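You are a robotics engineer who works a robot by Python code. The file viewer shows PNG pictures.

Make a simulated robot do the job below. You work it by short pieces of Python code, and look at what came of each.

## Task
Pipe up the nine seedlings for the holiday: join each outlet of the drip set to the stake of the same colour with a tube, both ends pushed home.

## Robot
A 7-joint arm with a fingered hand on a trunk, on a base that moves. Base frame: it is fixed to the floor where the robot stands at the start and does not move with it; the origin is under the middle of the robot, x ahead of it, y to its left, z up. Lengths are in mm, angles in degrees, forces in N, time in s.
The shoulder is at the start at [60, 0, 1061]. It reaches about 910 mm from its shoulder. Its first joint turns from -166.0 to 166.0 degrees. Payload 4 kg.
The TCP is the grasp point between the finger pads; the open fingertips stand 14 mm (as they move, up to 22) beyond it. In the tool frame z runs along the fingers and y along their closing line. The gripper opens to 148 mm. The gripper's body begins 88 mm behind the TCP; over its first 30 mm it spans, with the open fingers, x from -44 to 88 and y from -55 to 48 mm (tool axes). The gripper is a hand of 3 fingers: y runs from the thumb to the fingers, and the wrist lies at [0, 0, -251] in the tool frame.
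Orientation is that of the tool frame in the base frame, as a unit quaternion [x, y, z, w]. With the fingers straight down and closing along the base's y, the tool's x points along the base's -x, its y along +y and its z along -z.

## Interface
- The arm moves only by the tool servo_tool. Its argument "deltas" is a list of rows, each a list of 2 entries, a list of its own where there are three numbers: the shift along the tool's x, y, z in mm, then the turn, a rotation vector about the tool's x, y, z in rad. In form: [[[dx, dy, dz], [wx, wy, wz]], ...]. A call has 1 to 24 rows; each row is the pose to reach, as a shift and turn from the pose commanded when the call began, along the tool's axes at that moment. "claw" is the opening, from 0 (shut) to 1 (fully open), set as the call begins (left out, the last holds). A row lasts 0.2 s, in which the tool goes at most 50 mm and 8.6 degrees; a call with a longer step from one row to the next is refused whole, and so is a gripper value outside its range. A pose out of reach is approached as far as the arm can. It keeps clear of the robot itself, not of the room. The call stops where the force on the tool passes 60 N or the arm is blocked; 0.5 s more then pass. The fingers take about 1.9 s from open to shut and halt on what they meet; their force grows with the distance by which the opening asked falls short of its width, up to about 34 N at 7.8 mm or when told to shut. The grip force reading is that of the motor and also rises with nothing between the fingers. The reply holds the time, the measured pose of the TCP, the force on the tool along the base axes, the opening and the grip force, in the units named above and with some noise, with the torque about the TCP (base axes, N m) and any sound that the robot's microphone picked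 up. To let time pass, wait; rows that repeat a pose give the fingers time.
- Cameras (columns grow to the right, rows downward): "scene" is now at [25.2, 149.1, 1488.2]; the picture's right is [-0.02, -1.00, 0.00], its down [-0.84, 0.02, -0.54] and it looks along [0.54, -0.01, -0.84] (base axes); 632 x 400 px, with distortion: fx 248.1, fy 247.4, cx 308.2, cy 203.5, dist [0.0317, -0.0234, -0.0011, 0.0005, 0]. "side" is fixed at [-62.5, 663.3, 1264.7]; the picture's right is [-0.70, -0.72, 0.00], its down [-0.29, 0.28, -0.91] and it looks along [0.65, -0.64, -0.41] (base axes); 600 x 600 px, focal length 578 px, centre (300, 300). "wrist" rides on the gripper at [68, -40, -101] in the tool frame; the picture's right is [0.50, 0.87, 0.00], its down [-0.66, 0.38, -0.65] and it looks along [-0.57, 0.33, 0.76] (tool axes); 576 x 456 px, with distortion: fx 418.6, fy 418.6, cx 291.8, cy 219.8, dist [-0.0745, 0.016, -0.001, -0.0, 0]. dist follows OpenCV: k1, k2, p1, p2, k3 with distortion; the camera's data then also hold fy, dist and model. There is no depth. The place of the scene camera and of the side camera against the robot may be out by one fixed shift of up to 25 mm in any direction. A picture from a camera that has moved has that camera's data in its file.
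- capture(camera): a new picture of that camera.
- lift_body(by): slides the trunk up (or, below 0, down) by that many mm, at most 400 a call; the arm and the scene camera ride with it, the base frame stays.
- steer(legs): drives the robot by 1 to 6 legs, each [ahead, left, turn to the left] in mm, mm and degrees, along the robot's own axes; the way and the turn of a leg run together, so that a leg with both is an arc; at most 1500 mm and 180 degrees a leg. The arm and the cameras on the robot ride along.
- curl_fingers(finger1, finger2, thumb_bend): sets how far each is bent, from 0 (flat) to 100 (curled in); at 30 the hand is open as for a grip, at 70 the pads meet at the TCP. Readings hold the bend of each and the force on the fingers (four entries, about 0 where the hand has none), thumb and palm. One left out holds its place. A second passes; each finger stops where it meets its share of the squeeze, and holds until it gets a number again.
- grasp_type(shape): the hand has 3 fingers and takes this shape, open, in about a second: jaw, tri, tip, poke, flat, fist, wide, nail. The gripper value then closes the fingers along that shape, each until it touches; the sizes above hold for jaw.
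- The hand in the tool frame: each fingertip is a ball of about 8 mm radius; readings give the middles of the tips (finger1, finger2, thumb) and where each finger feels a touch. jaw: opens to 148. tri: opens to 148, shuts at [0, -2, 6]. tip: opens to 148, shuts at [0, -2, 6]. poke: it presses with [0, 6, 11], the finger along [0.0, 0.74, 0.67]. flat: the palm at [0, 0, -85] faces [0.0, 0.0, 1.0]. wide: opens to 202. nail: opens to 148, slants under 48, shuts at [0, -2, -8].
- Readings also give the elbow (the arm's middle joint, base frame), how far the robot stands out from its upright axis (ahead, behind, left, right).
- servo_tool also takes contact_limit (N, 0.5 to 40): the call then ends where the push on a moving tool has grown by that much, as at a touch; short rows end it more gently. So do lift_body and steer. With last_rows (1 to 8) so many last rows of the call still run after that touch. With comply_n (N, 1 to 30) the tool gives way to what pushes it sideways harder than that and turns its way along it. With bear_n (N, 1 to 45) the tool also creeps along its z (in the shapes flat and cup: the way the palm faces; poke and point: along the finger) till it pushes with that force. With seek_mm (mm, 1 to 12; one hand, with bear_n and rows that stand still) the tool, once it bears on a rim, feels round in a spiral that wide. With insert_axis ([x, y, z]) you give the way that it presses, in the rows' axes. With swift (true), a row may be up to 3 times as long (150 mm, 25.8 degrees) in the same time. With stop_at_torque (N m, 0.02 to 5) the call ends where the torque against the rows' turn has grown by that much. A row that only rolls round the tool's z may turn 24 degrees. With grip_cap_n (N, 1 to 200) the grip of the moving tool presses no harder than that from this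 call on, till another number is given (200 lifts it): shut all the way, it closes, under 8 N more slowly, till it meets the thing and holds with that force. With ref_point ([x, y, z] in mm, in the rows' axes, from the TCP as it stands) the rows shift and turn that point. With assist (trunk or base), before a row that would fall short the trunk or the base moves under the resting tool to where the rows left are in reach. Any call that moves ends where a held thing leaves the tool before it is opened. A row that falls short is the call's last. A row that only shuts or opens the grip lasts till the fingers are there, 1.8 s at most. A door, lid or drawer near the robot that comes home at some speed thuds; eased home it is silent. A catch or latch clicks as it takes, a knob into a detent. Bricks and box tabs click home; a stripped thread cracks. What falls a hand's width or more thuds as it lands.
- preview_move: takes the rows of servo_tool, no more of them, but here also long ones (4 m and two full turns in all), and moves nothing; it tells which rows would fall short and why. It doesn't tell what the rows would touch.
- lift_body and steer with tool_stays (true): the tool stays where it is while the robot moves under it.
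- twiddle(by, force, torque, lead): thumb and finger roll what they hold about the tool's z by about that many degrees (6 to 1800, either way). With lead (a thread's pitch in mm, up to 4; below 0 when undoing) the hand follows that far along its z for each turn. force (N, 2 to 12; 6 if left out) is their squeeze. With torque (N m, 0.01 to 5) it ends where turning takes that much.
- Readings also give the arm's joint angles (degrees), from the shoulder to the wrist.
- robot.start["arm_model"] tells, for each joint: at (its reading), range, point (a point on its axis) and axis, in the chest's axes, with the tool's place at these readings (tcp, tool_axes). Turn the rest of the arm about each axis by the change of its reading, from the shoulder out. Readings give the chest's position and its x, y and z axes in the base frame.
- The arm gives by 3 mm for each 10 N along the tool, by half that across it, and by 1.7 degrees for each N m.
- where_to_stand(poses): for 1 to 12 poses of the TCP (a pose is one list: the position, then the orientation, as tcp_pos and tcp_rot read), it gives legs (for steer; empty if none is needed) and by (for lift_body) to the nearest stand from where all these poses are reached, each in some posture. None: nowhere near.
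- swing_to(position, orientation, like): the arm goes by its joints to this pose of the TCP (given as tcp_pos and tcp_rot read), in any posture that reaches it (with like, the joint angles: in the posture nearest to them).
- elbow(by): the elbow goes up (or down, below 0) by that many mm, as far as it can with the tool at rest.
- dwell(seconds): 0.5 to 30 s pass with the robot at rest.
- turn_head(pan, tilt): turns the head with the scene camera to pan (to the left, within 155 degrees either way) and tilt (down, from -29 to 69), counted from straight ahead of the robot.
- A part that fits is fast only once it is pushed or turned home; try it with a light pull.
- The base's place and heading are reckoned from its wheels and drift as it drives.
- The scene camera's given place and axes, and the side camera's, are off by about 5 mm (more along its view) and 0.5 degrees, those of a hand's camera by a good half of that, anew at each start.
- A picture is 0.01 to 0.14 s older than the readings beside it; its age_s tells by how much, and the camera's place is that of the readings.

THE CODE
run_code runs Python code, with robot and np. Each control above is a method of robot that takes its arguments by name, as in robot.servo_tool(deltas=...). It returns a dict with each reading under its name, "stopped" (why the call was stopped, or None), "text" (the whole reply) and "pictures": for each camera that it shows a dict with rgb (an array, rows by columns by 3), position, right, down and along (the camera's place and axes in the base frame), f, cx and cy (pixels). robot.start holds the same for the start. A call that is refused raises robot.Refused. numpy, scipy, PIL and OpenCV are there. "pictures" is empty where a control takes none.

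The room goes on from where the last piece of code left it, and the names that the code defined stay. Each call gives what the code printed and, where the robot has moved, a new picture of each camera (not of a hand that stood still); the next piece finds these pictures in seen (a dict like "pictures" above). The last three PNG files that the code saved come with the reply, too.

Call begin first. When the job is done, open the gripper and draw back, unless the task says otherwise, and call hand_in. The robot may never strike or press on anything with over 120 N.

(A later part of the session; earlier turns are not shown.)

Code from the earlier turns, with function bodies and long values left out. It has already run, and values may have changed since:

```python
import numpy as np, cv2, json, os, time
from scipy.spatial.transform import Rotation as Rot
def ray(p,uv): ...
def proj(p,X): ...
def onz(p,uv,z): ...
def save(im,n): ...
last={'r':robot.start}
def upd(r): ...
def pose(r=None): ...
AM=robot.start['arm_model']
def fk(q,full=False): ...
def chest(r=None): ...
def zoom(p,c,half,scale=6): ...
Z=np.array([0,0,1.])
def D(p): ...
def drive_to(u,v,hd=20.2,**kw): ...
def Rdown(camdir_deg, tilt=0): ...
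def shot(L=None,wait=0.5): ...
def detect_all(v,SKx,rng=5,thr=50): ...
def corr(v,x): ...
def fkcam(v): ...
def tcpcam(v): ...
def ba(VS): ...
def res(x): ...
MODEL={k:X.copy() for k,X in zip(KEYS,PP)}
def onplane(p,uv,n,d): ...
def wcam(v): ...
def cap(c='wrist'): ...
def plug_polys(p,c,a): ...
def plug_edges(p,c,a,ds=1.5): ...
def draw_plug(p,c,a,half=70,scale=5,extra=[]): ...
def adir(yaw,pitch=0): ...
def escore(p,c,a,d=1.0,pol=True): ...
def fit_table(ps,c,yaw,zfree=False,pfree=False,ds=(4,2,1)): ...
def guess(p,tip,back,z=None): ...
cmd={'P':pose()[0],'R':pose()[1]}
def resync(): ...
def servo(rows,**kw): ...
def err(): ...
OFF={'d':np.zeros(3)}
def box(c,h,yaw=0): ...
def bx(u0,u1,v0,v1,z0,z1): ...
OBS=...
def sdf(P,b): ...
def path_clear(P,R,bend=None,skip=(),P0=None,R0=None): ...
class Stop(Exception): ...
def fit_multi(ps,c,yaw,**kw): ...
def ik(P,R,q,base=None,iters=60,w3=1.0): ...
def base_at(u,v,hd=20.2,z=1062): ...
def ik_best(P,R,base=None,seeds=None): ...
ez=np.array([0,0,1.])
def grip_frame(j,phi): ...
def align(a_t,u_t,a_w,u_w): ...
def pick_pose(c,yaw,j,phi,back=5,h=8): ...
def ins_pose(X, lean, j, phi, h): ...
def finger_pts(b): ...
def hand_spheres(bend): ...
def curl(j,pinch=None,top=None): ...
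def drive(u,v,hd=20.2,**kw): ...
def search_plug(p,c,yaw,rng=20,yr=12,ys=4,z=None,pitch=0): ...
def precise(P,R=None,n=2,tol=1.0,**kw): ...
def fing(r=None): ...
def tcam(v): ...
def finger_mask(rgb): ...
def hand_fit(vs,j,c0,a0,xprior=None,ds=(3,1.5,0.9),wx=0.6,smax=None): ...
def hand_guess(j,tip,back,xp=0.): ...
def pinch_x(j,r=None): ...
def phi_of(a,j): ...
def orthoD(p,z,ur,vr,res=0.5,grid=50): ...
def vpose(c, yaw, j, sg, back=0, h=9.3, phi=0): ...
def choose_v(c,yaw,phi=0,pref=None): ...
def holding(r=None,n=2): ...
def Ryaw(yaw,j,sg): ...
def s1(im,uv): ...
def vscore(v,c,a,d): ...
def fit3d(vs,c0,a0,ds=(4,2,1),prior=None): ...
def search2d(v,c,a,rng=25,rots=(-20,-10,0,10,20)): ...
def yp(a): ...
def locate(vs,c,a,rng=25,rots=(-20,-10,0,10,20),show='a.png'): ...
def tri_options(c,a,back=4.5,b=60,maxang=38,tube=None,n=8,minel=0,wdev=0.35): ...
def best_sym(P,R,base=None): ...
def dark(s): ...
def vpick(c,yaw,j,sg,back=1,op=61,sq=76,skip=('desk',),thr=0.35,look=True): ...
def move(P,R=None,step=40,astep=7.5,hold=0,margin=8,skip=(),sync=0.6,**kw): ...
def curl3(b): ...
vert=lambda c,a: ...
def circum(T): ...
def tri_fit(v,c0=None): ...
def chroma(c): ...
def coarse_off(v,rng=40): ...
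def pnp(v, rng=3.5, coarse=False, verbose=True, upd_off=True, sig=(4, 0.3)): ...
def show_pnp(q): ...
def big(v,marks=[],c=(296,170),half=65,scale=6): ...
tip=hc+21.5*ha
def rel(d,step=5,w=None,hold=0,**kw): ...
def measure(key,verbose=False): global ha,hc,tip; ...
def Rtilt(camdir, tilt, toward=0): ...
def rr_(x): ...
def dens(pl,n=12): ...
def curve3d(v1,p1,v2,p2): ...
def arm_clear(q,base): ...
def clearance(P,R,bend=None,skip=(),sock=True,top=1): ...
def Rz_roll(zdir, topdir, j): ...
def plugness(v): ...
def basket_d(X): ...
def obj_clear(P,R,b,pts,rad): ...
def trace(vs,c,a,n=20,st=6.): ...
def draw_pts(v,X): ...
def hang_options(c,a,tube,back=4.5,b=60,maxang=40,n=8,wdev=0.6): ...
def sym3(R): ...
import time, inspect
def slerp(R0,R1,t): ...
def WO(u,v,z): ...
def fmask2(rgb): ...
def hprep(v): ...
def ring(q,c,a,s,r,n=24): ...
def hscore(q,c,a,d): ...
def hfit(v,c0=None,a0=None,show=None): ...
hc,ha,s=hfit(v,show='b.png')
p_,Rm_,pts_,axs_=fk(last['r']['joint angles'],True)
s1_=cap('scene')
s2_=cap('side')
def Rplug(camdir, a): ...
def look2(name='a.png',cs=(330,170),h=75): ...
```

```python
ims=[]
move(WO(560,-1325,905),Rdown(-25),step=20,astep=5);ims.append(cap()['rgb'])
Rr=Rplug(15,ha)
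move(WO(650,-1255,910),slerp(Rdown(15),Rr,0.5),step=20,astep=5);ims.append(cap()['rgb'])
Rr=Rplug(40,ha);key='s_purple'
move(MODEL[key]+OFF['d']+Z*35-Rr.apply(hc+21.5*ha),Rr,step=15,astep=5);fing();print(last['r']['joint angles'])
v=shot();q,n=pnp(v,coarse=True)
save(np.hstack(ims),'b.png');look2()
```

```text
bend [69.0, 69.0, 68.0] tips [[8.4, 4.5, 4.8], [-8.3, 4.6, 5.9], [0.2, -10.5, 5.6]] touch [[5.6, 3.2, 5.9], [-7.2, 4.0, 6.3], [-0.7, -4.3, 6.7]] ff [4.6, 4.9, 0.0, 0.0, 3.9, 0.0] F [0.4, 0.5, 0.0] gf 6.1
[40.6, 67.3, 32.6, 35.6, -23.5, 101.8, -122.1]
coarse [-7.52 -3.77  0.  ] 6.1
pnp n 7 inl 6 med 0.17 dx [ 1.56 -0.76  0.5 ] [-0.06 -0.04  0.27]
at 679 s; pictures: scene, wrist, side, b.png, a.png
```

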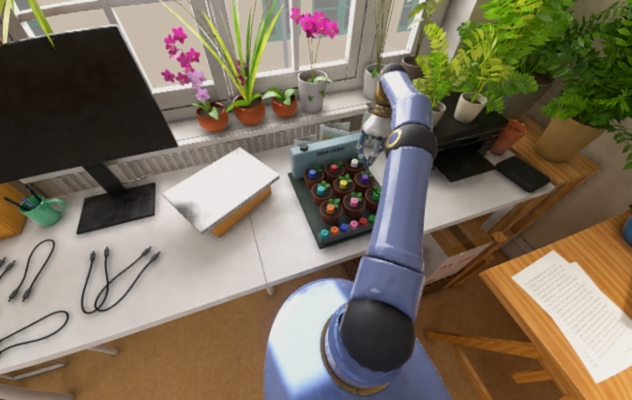

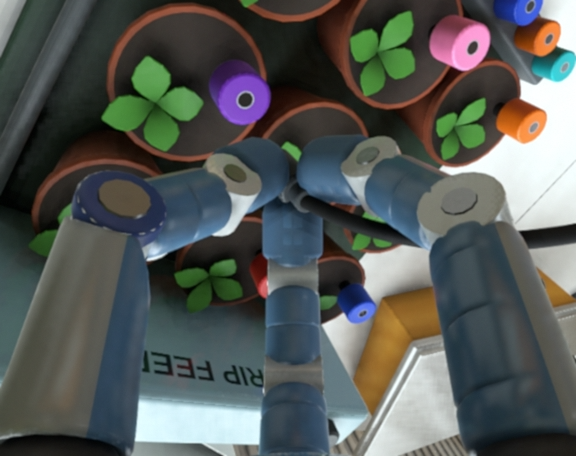

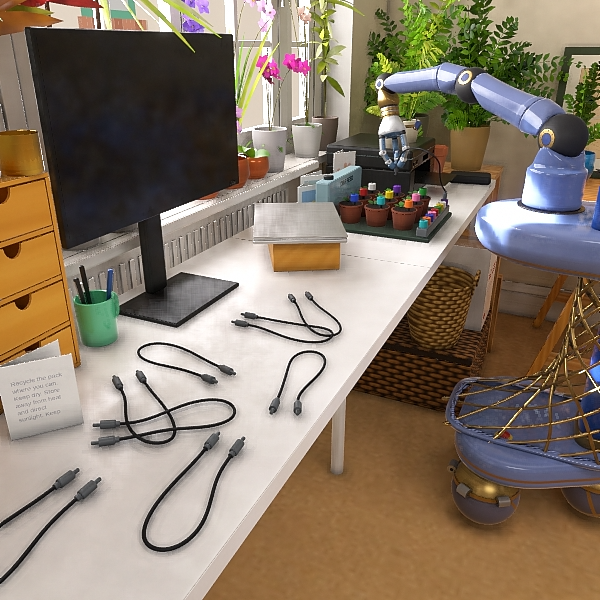

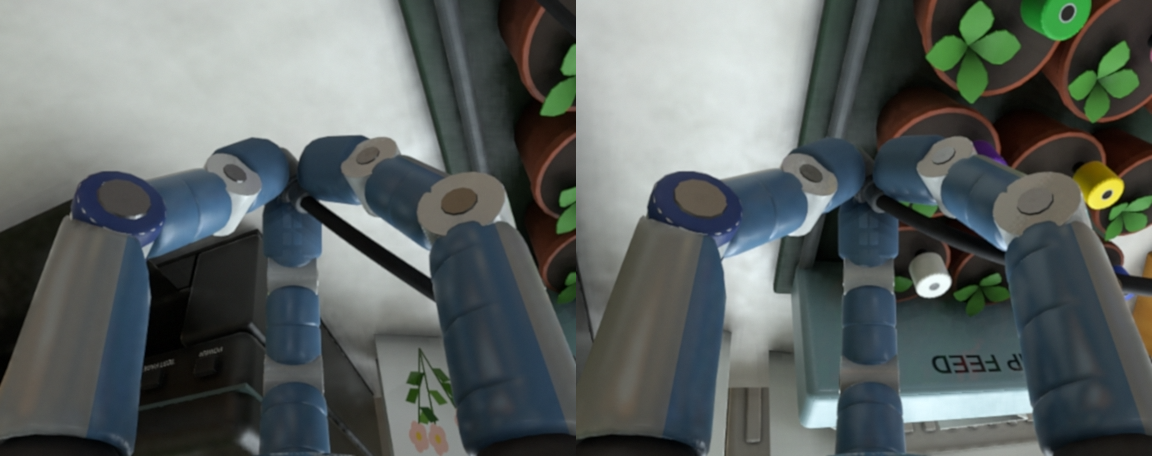

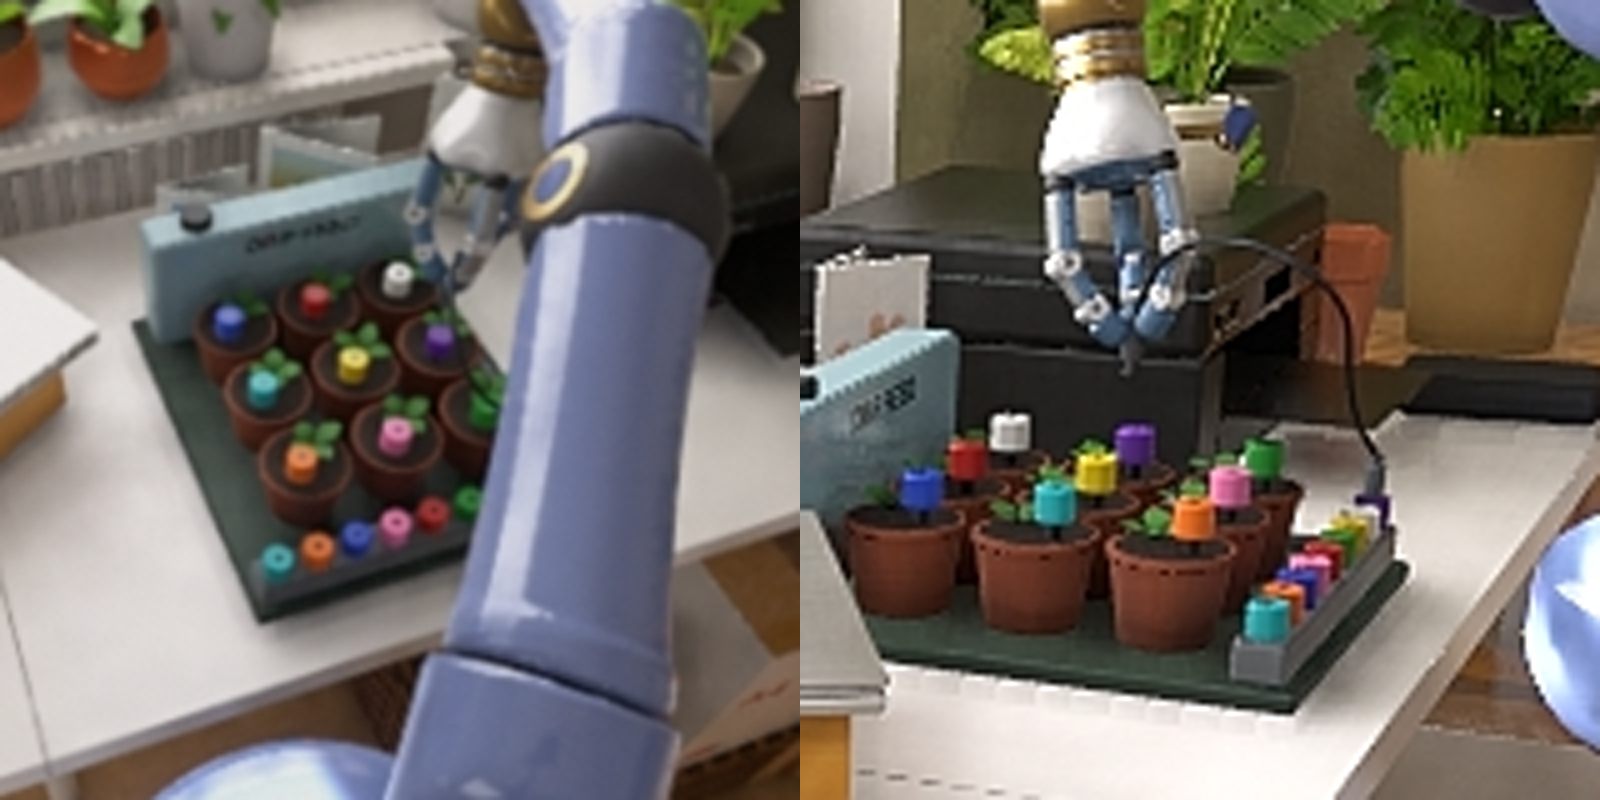

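```python
np.seterr(over='ignore')
def meas(key,refit=True,verbose=False,show=None):
    global hc,ha,tip
    v=shot();q,n=pnp(v,verbose=verbose)
    s=0
    if refit: hc,ha,s=hfit(v,hc,ha,show=show)
    tip=hc+21.5*ha
    if n<1: Pt,Rt=pose()[0]-OFF['d'],pose()[1]
    else: Pt,Rt=q['tool']
    e=Pt+Rt.apply(tip)-MODEL[key];ax=Rt.apply(ha)
    print('pin-hole',D(e),'tilt',np.degrees(D(ax)[:2]).round(1),'n',n,key in q.get('det',{}),'tip',tip,'s',round(s,2),'F',last['r'].get('mean force'))
    return v,q,e,ax
def correct(e,ax,h,**kw):
    w=np.cross(ax,-Z);Rc=cmd['R'];t=Rc.apply(tip);d=-(e-Z*h)-(Rot.from_rotvec(w).apply(t)-t)
    return rel(d,w=w,**kw)
v,q,e,ax=meas(key,show='b.png')
correct(e,ax,18);v,q,e,ax=meas(key,refit=False)
correct(e,ax,8);v,q,e,ax=meas(key)
Pt,Rt=q['tool']
save(big(v,[(proj(q,MODEL[key]),(0,255,0)),(proj(tcam(v),tip),(255,0,0)),(proj(q,Pt+Rt.apply(tip)-Z*e[2]),(255,255,0))],c=(280,150),half=75,scale=5),'a.png')
```

```text
pin-hole [ 4.26  0.54 36.89] tilt [-0.7 -1. ] n 6 True tip [-5.63 -8.73 34.72] s 0.35 F [-0.2, -0.48, -0.39]
pin-hole [-0.27 -0.4  17.86] tilt [ 0.1 -0.2] n 7 True tip [-5.63 -8.73 34.72] s 0 F [0.01, 0.0, -0.18]
pin-hole [ 0.28 -1.42  7.29] tilt [-0.1 -2.7] n 6 True tip [ -5.68 -10.31  34.67] s 0.33 F [-0.23, -0.18, -0.16]
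at 683 s; pictures: scene, wrist, side, b.png, a.png
```

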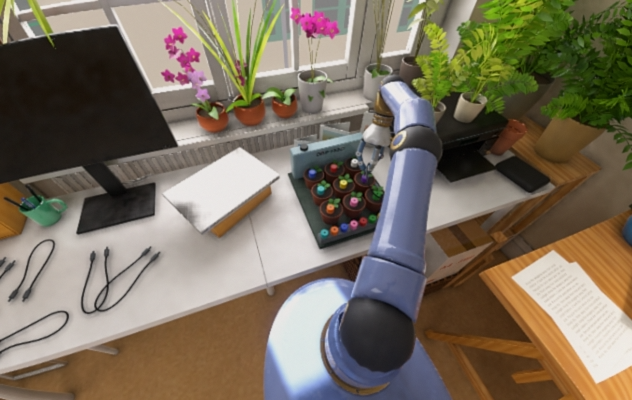

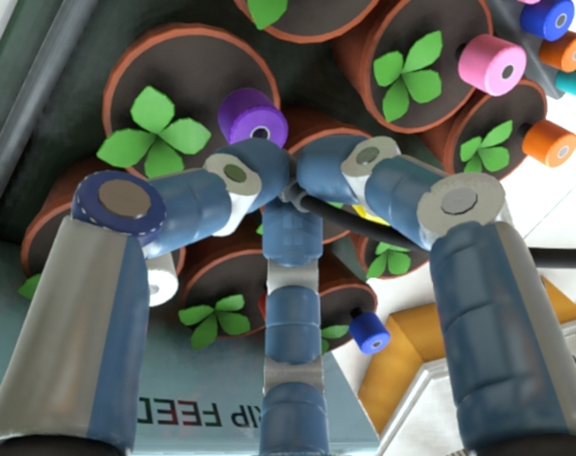

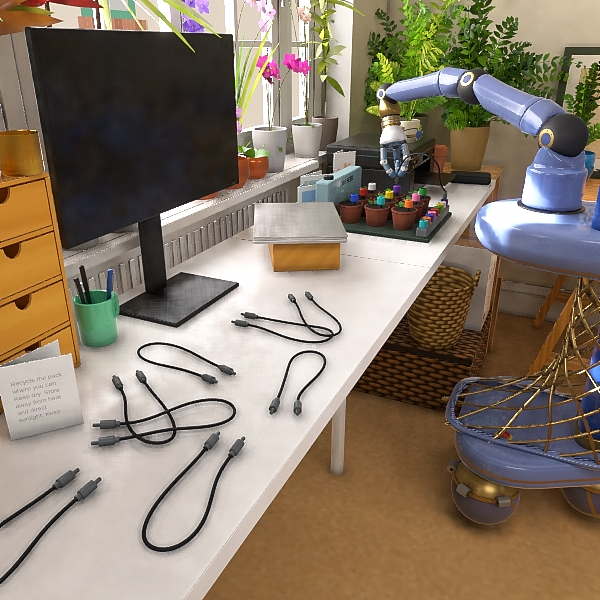

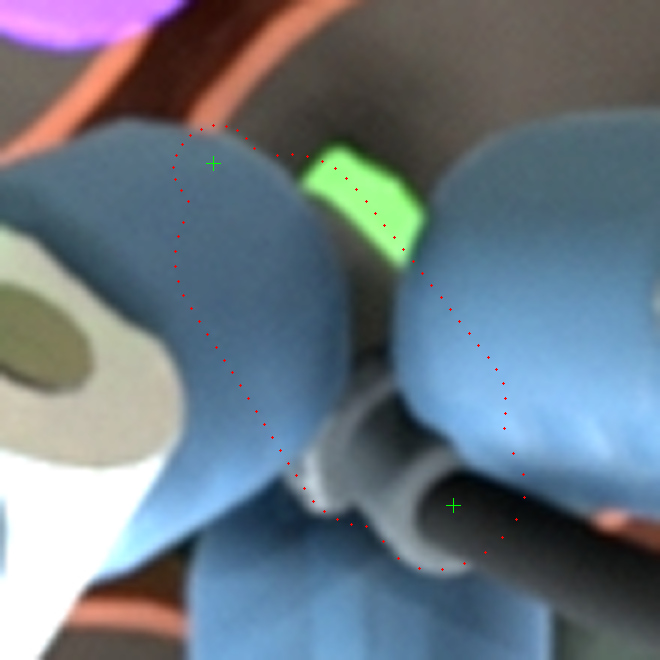

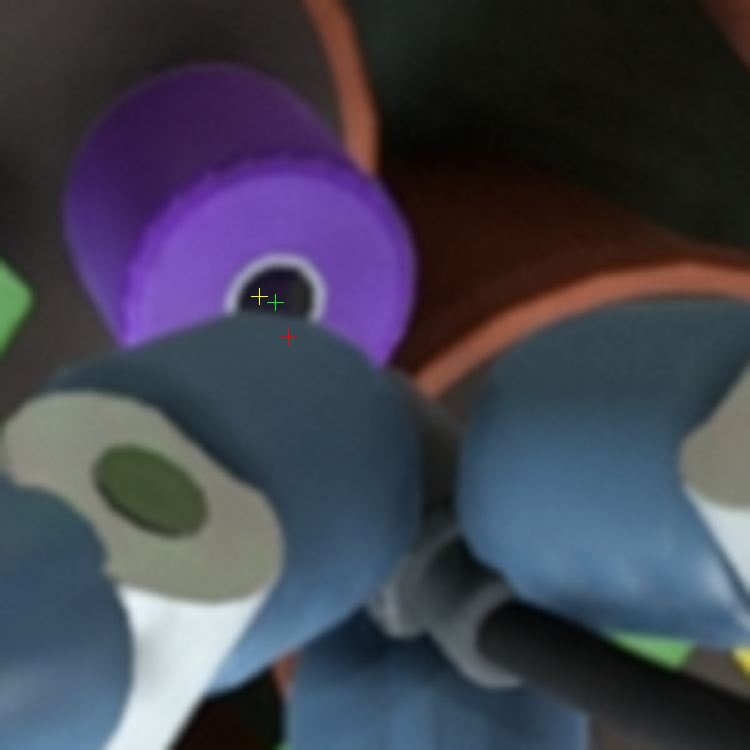

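```python
def backdrop(q,key,px=(294,160),off=8):
    X=onz(q,np.array(px,float),MODEL[key][2]);d=MODEL[key]-X;d[2]=0
    r_=np.array([q['right'][0],q['right'][1],0]);r_/=np.linalg.norm(r_)
    return d-r_*off*0
rel(Z*6);v,q,e,ax=meas(key,refit=False)
dB=backdrop(q,key,(290,163));print(D(dB));rel(dB);v=shot()
f=hfit(v,hc,ha,show='b.png');print(f,f[0]+21.5*f[1])
f=hfit(v,hc+np.array([-1,0,-2]),ha+np.array([-0.08,-0.08,0]),show='a.png');print(f,f[0]+21.5*f[1]);fing()
```

```text
pin-hole [ 0.11 -1.77 13.45] tilt [-0.  -2.7] n 6 True tip [ -5.68 -10.31  34.67] s 0 F [0.3, -0.33, -0.16]
[ -4.9  -23.33   0.  ]
(array([-1.88, -4.56, 14.82]), array([-0.22, -0.42,  0.88]), np.float64(0.39648149576140246)) [ -6.57 -13.61  33.75]
(array([-1.7 , -5.06, 14.8 ]), array([-0.2 , -0.45,  0.87]), np.float64(0.393782822116093)) [ -6.03 -14.83  33.45]
  bend [69.0, 69.0, 68.0] tips [[8.4, 4.5, 4.8], [-8.3, 4.6, 5.9], [0.2, -10.5, 5.6]] touch [[5.0, 2.8, 6.1], [-6.7, 3.5, 6.4], [-0.2, -5.0, 6.7]] ff [4.5, 5.0, 0.1, 0.0, 4.0, 0.1] F [0.7, 0.3, 0.0] gf 5.7
at 686 s; pictures: scene, wrist, side, b.png, a.png
```

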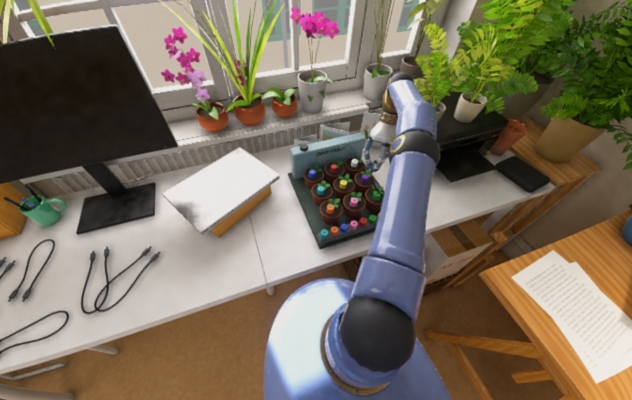

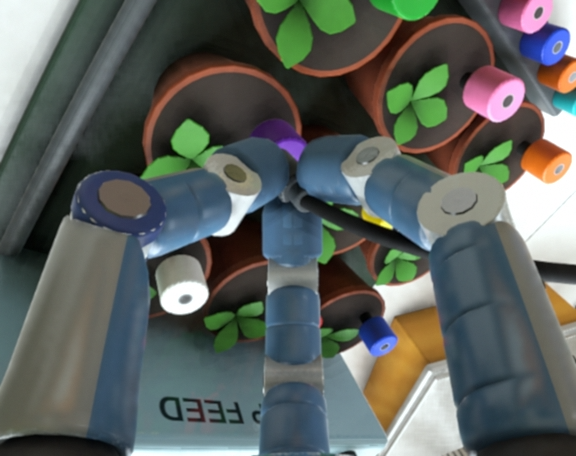

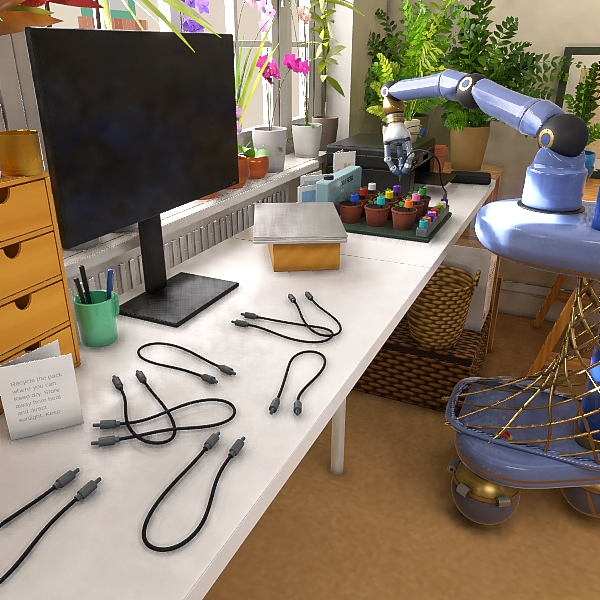

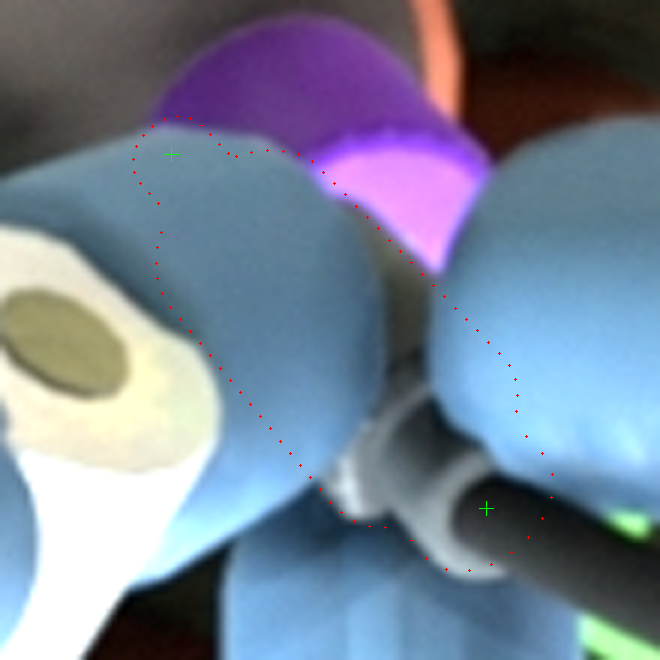

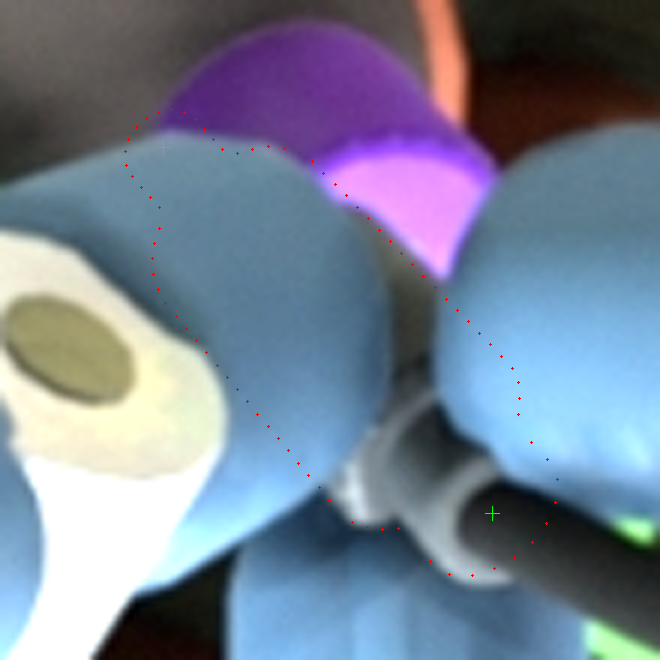

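```python
g0=np.array([0,0,5.5]);tip=np.array([-8,-13,33.]);ha=(tip-g0)/np.linalg.norm(tip-g0);hc=tip-21.5*ha
rel(-dB);v,q,e,ax=meas(key,refit=False)
correct(e,ax,5);v,q,e,ax=meas(key,refit=False)
ims=[big(v,c=(285,160),half=65,scale=3)]
r=rel(-Z*(e[2]+3)-np.array([e[0],e[1],0]),step=1,contact_limit=1.5);print(r['stopped'])
v,q,e,ax=meas(key,refit=False);fing();ims.append(big(v,c=(285,160),half=65,scale=3))
save(np.hstack(ims),'a.png');print(last['r']['joint angles'])
```

```text
pin-hole [ 1.97 -3.57 13.9 ] tilt [ 4.2 -6.7] n 7 True tip [ -8. -13.  33.] s 0 F [0.03, -0.13, -0.14]
pin-hole [ 0.38 -0.36  7.34] tilt [ 0.9 -2.2] n 7 True tip [ -8. -13.  33.] s 0 F [0.1, -0.02, -0.46]
stopped in row 8: the force on the tool changed by as much as was asked; the commanded pose now lies on the row's line, as far along as the tool got
pin-hole [ 0.82 -0.9   1.72] tilt [ 0.9 -2.2] n 6 True tip [ -8. -13.  33.] s 0 F [0.03, -0.42, 0.8]
  bend [69.0, 69.0, 68.0] tips [[8.4, 4.5, 4.8], [-8.3, 4.6, 5.9], [0.2, -10.5, 5.6]] touch [[5.6, 3.2, 7.2], [-7.1, 4.1, 5.6], [0.1, -5.0, 6.5]] ff [5.1, 5.1, 0.1, 0.0, 4.0, 0.0] F [-0.4, -0.1, 0.9] gf 6.0
[36.3, 80.4, 31.6, 13.6, -22.7, 113.6, -128.1]
at 692 s; pictures: scene, wrist, side, a.png
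```

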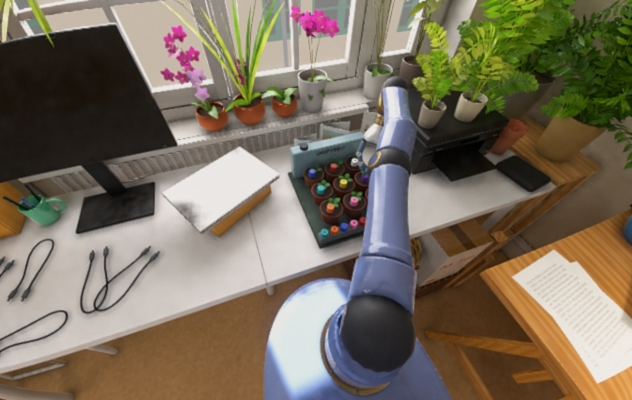

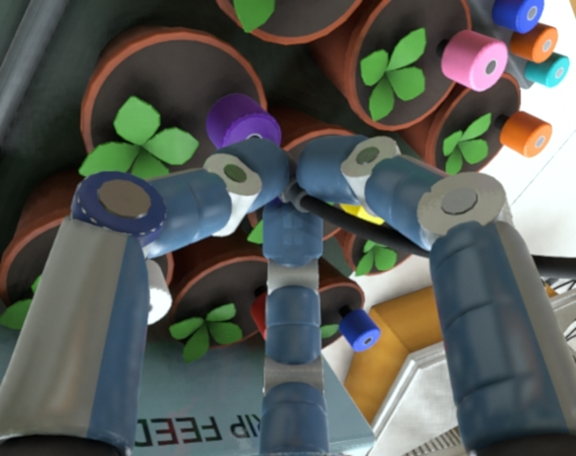

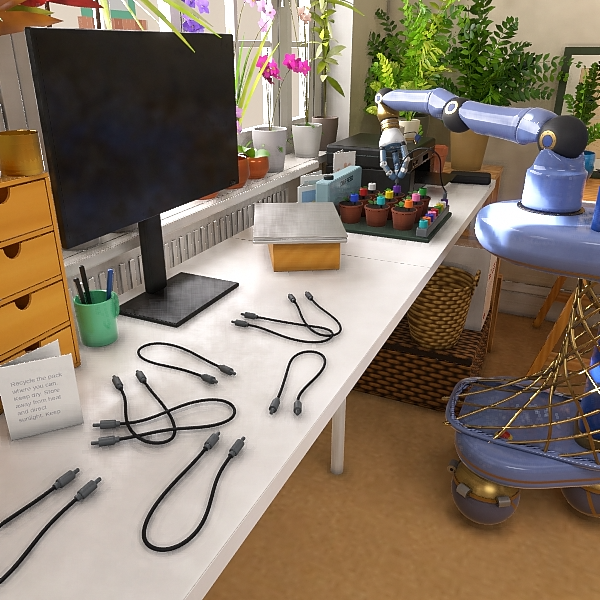

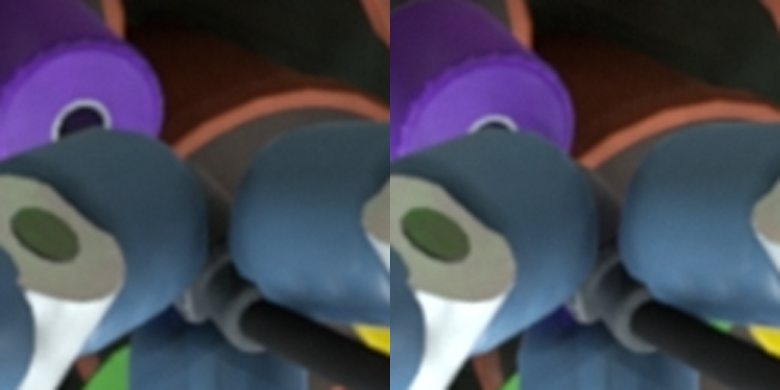

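```python
def upright(R):
    w=R.apply(ez);ax=np.cross(w,-Z);n=np.linalg.norm(ax);return ax/max(n,1e-9)*np.arcsin(min(1,n))
rel(-Z*0.7,claw=0,grip_cap_n=4,hold=2);fing()
wt=upright(cmd['R']);print(np.degrees(np.linalg.norm(wt)));ims=[]
for k in range(4):
    t=cmd['R'].apply(g0);w=wt/4
    r=rel(-Z*0.8-(Rot.from_rotvec(w).apply(t)-t),w=w,hold=2);v=cap();q,n=pnp(v,verbose=False);Pt,Rt=q['tool']
    print(r.get('mean force'),r['finger forces'],'grip-hole',D(Pt+Rt.apply(g0)-MODEL[key]),r['stopped'])
    ims.append(big(v,c=(285,160),half=65,scale=3))
    if not holding(n=3): break
save(np.hstack(ims),'a.png');fing()
```

```text
bend [69.0, 69.0, 68.0] tips [[10.3, 5.3, 6.0], [-8.3, 4.6, 5.9], [0.2, -10.5, 5.6]] touch [[5.3, 2.6, 6.1], [-6.4, 4.0, 6.4], [-0.3, -5.2, 6.8]] ff [4.2, 4.4, 0.0, 0.0, 3.5, 0.1] F [0.0, 0.5, 1.1] gf 4.4
26.86222394702003
[-0.46, 0.59, 2.72] [5.3, 5.0, 0.0, 0.0, 2.4, 0.0] grip-hole [ 0.14  1.47 32.61] None
[-1.75, 1.23, 4.85] [6.6, 5.6, 0.0, 0.1, 2.1, 0.0] grip-hole [-0.89  0.94 32.61] None
[-2.25, 0.35, 6.25] [7.9, 4.8, 0.1, 0.0, 2.8, 0.0] grip-hole [-1.28  1.86 32.13] None
[-1.49, 0.63, 5.22] [6.0, 5.3, 0.0, 0.0, 3.3, 0.1] grip-hole [-1.6   2.15 31.64] None
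  bend [68.0, 69.0, 67.0] tips [[10.9, 3.6, 6.1], [-9.1, 5.8, 6.4], [0.2, -10.5, 5.6]] touch [[6.4, 2.8, 5.3], [-5.2, 3.4, 8.2], [0.7, -4.6, 4.8]] ff [6.0, 5.3, 0.0, 0.0, 3.3, 0.1] F [-1.6, 1.4, 5.2] gf 3.9
at 697 s; pictures: scene, wrist, side, a.png
```

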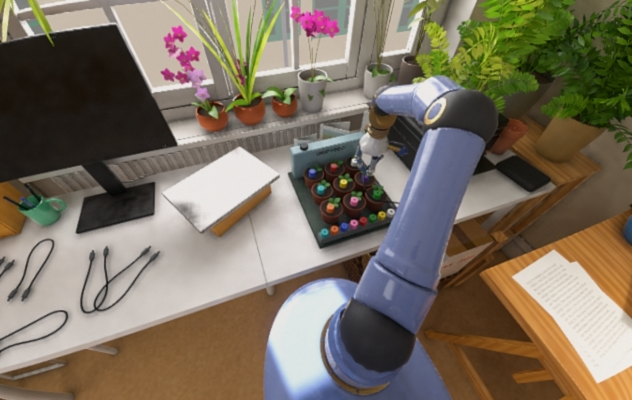

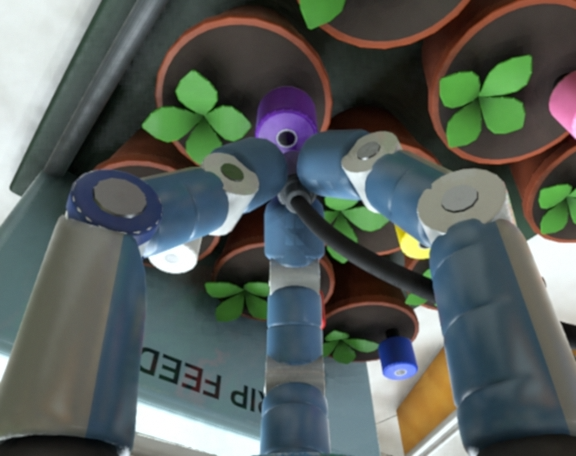

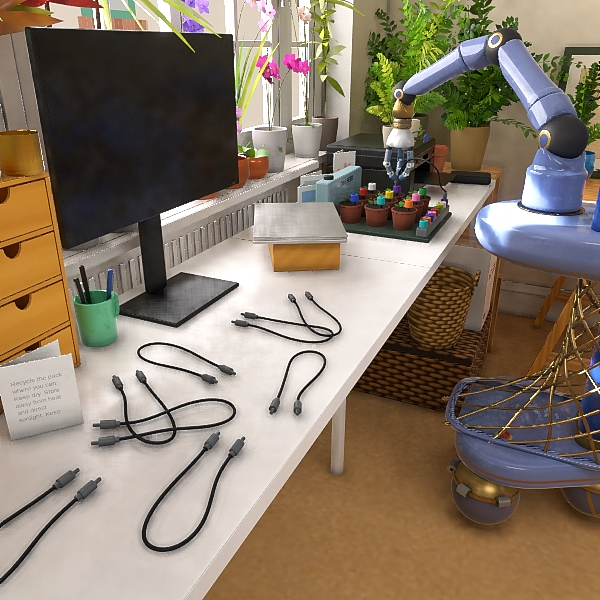

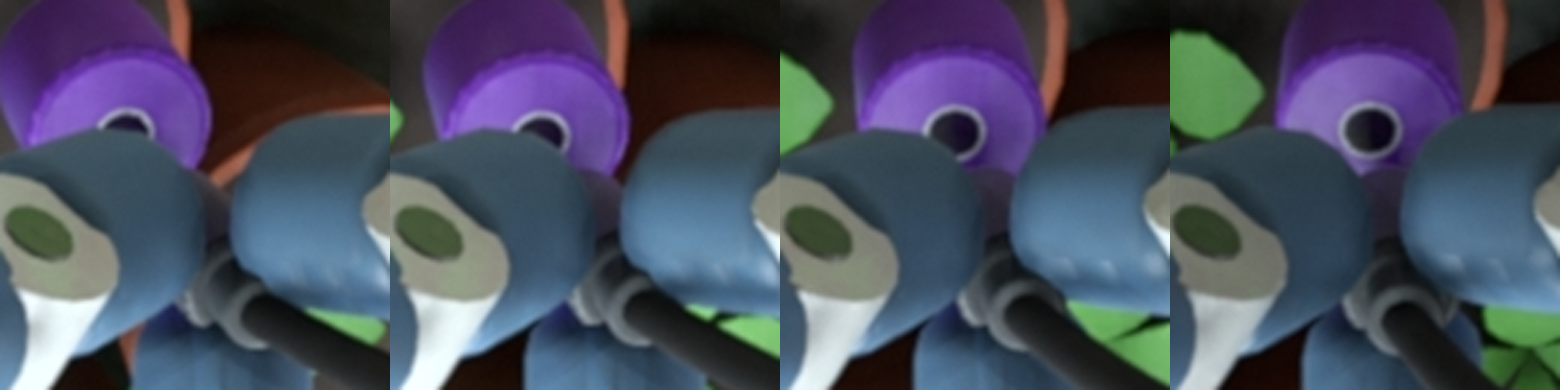

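```python
def hview(v,c,a,extra=[]):
    o=tcam(v);o=dict(o);o['rgb']=np.clip(v['rgb'].astype('f4')*1.6,0,255).astype('u1');return draw_plug(o,c,a,50,6,extra=[c-17.5*a,c+21.5*a]+extra)
ims=[]
for t in (10,20):
    a_=ez*np.cos(np.radians(t))+np.array([-0.866,0.5,0])*np.sin(np.radians(t))
    f=hfit(v,g0+a_*7,a_);tp=f[0]+21.5*f[1];print(f,tp,D(Pt+Rt.apply(tp)-MODEL[key]));ims.append(hview(v,f[0],f[1]))
save(np.hstack(ims),'a.png')
```

```text
(array([-1.17,  1.08, 12.27]), array([-0.25,  0.1 ,  0.96]), np.float64(0.48809444540924923)) [-6.49  3.18 32.99] [4.25 6.78 4.21]
(array([-1.62,  1.24, 12.19]), array([-0.27,  0.11,  0.96]), np.float64(0.479915626259054)) [-7.49  3.51 32.75] [5.17 7.3  4.46]
at 697 s; pictures: a.png
```

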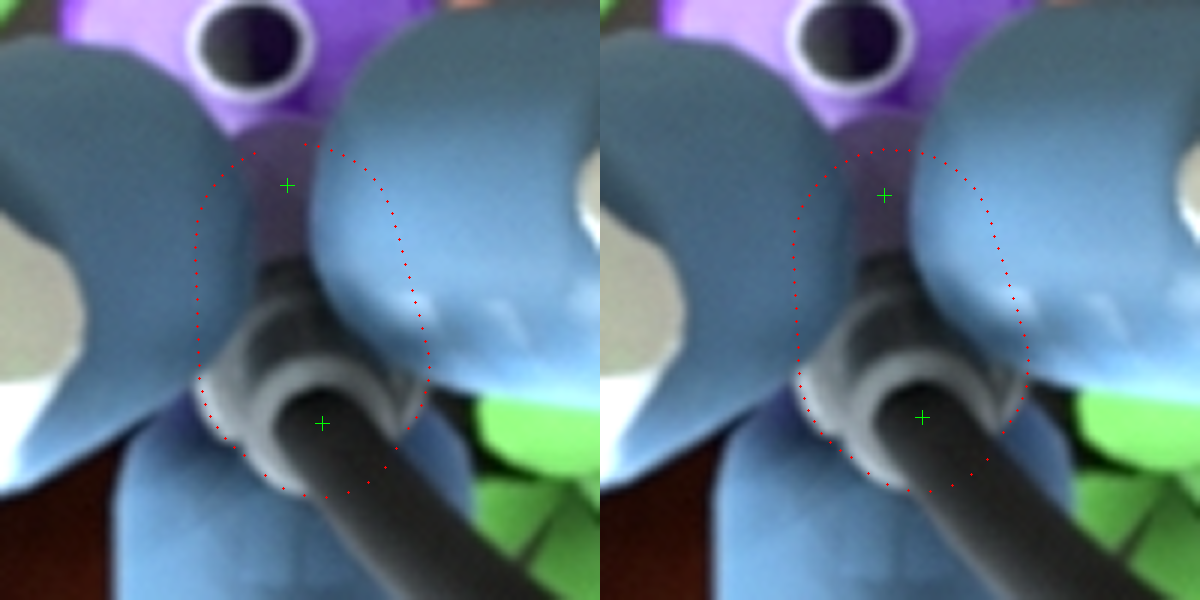

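```python
ims=[]
for k in range(2):
    r=rel(adir(35)*3.7,step=1,hold=2);v=cap();q,n=pnp(v,verbose=False);Pt,Rt=q['tool']
    print(r.get('mean force'),r['finger forces'],'grip-hole',D(Pt+Rt.apply(g0)-MODEL[key]),r['stopped'])
    ims.append(big(v,c=(292,160),half=55,scale=6))
save(np.hstack(ims),'a.png');fing()
```

```text
[-1.34, -0.49, 4.73] [5.4, 4.3, 0.1, 0.1, 3.4, 0.1] grip-hole [ 1.29  2.91 31.52] None
[-1.58, -0.36, 3.95] [5.3, 3.8, 0.0, 0.0, 3.9, 0.1] grip-hole [ 4.44  5.78 30.84] None
  bend [68.0, 69.0, 67.0] tips [[10.9, 3.6, 6.1], [-8.9, 6.4, 5.3], [0.2, -10.5, 5.6]] touch [[5.9, 3.5, 5.2], [-6.2, 3.9, 5.3], [-0.2, -5.2, 4.9]] ff [5.3, 3.8, 0.0, 0.0, 3.9, 0.1] F [-1.2, -0.5, 3.1] gf 4.2
at 700 s; pictures: scene, wrist, side, a.png
```

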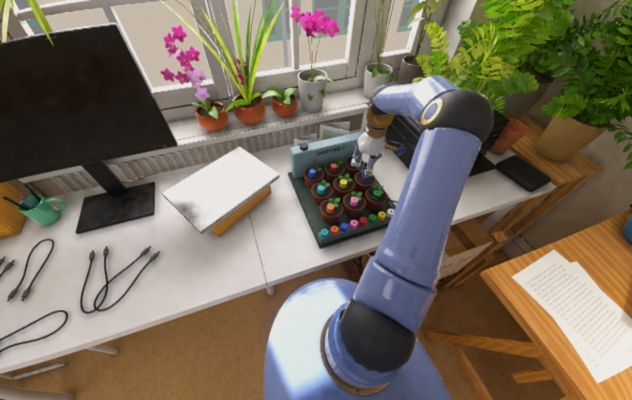

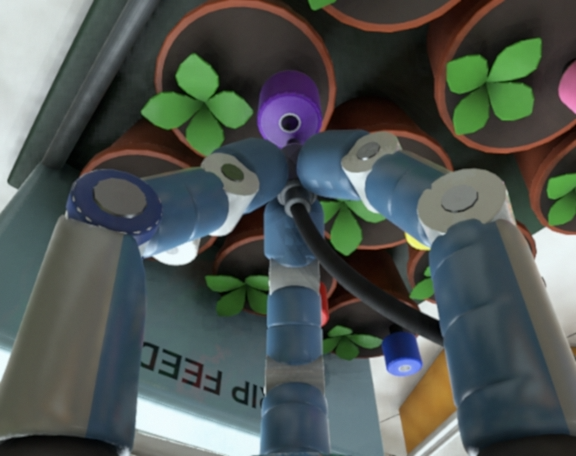

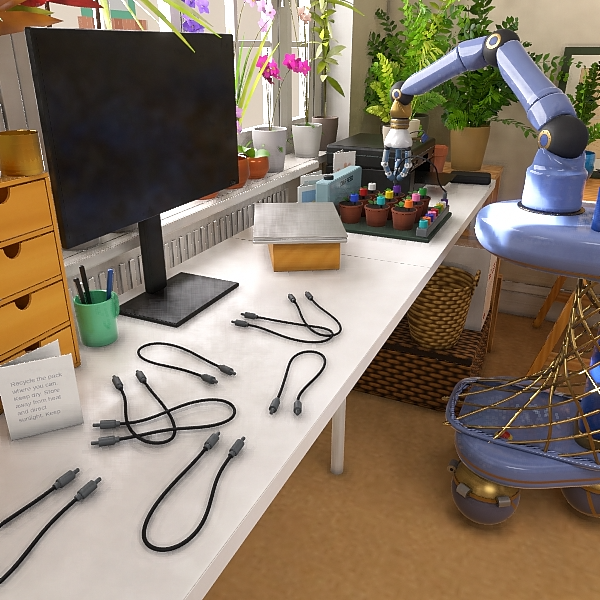

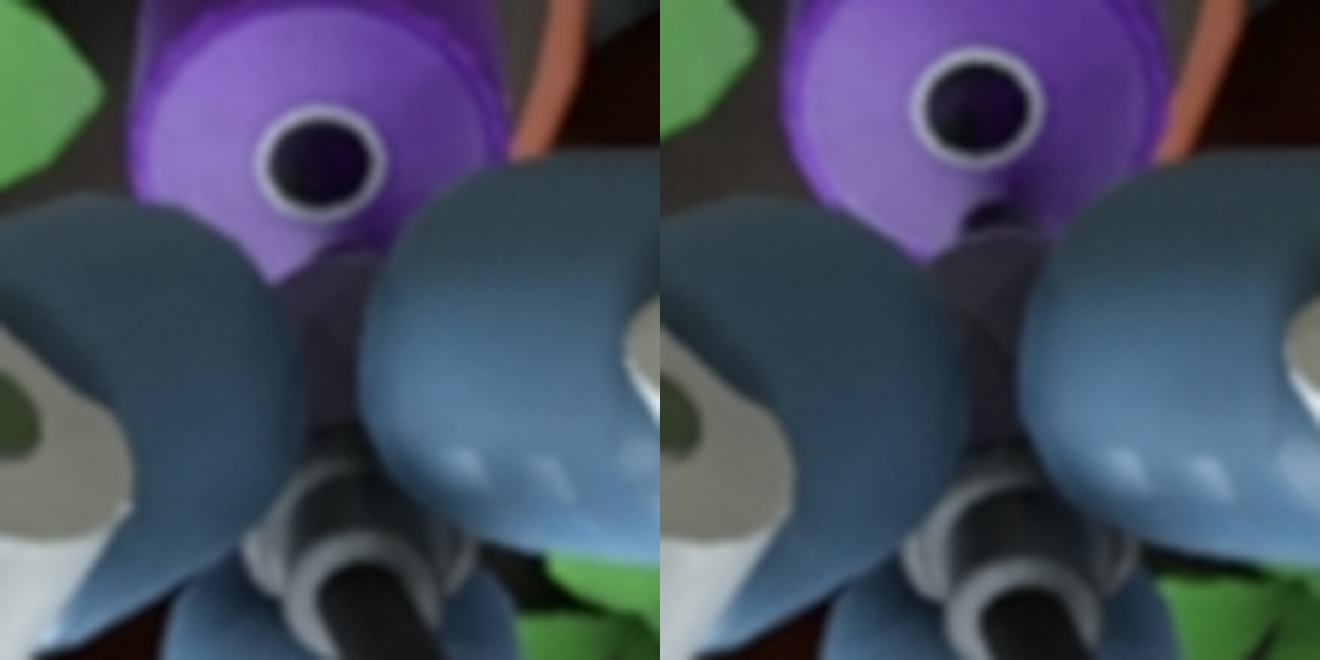

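```python
def unzoom(xy,c,half,scale): return (np.array(xy,float)+0.5)/scale-0.5+np.round(c)-half
pp=onz(q,unzoom((335,235),(292,160),55,6),MODEL[key][2]);off=pp-MODEL[key];print(D(off))
tip=Rt.inv().apply(pp-Pt);ha=(tip-g0)/np.linalg.norm(tip-g0);hc=tip-21.5*ha;print(tip,ha)
rel(Z*0.01,claw=0,grip_cap_n=7,hold=1)
rel(Z*4,step=2);rel(-off,step=3)
v,q,e,ax=meas(key,refit=False);Pt,Rt=q['tool'];fing()
save(big(v,[(proj(q,MODEL[key]),(0,255,0)),(proj(tcam(v),tip),(255,0,0)),(proj(q,Pt+Rt.apply(tip)-Z*e[2]),(255,255,0))],c=(292,160),half=55,scale=6),'a.png')
```

```text
[6.01 6.67 0.  ]
[-1.54  0.31 36.35] [-0.05  0.01  1.  ]
pin-hole [ 1.4  -0.25  1.8 ] tilt [2.8 1.6] n 3 True tip [-1.54  0.31 36.35] s 0 F [0.18, 0.01, -0.44]
  bend [68.0, 69.0, 67.0] tips [[9.6, 3.3, 6.2], [-9.2, 4.4, 4.8], [0.2, -10.5, 5.6]] touch [[5.3, 3.3, 5.4], [-6.3, 3.9, 6.0], [0.6, -5.3, 5.0]] ff [6.8, 6.8, 0.0, 0.0, 5.7, 0.0] F [-0.3, 0.8, -0.1] gf 7.1
at 702 s; pictures: scene, wrist, side, a.png
```

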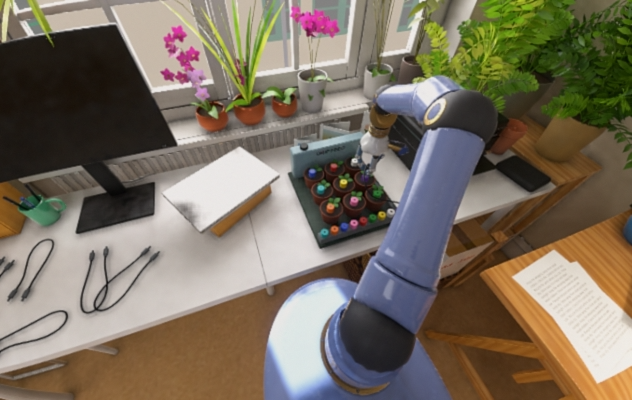

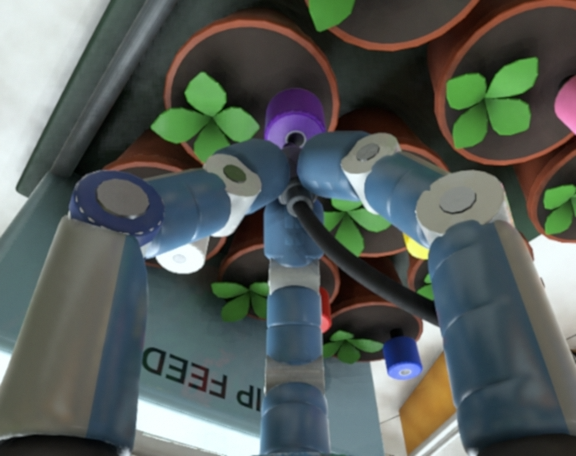

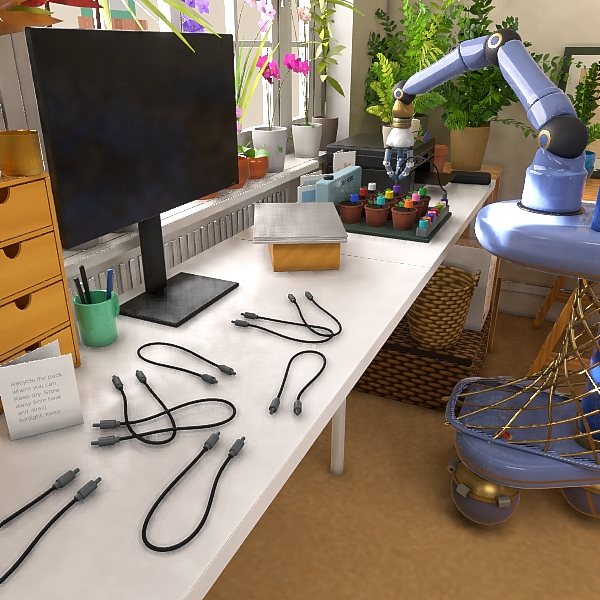

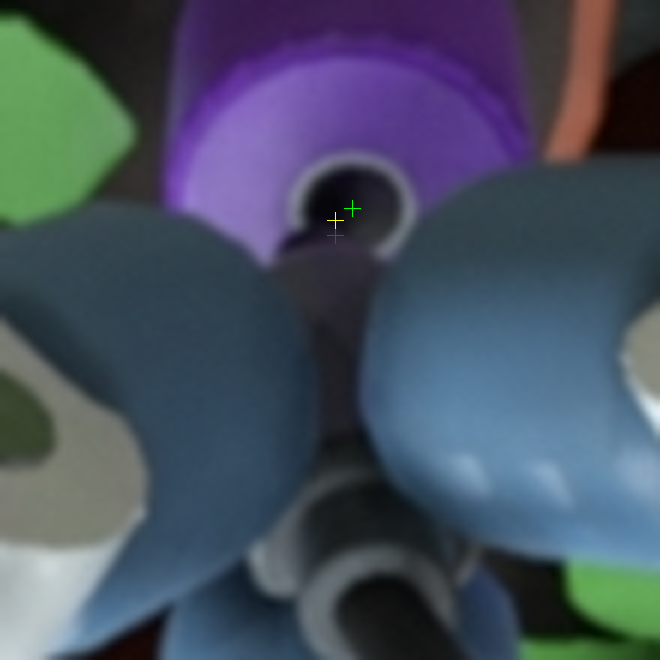

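```python
def tip_from_px(v,uv,L):
    # point on the pixel's ray (tool frame) at distance L from the grip centre
    t=tcam(v);d=ray(t,np.array(uv,float));d=d/np.linalg.norm(d);o=t['position']-g0
    b=o@d;s=-b+np.sqrt(b*b-(o@o-L*L));return t['position']+s*d
L=np.linalg.norm(tip-g0);tip=tip_from_px(v,unzoom((318,259),(292,160),55,6),L);ha=(tip-g0)/L;hc=tip-21.5*ha
e=Pt+Rt.apply(tip)-MODEL[key];print(tip,D(e))
rel(-np.array([e[0],e[1],0]),step=2)
ims=[big(cap(),c=(292,160),half=55,scale=5)]
r=rel(-Z*(e[2]+3),step=1,contact_limit=2.5);print(r['stopped'])
v,q,e,ax=meas(key,refit=False);fing();ims.append(big(v,c=(292,160),half=55,scale=5));save(np.hstack(ims),'a.png')
```

```text
[-3.5   0.2  36.19] [3.35 0.02 1.96]
stopped in row 5: the force on the tool changed by as much as was asked; the commanded pose now lies on the row's line, as far along as the tool got
pin-hole [-0.1  -0.13 -2.34] tilt [6.6 2.2] n 3 True tip [-3.5   0.2  36.19] s 0 F [0.37, -0.1, 1.01]
  bend [69.0, 69.0, 68.0] tips [[10.5, 3.6, 6.0], [-9.2, 6.3, 6.3], [-0.4, -10.3, 5.3]] touch [[5.2, 2.8, 4.9], [-6.4, 3.5, 6.2], [0.1, -4.3, 5.0]] ff [7.8, 6.4, 0.0, 0.0, 6.2, 0.0] F [-0.4, 0.4, 1.7] gf 6.8
at 706 s; pictures: scene, wrist, side, a.png
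```

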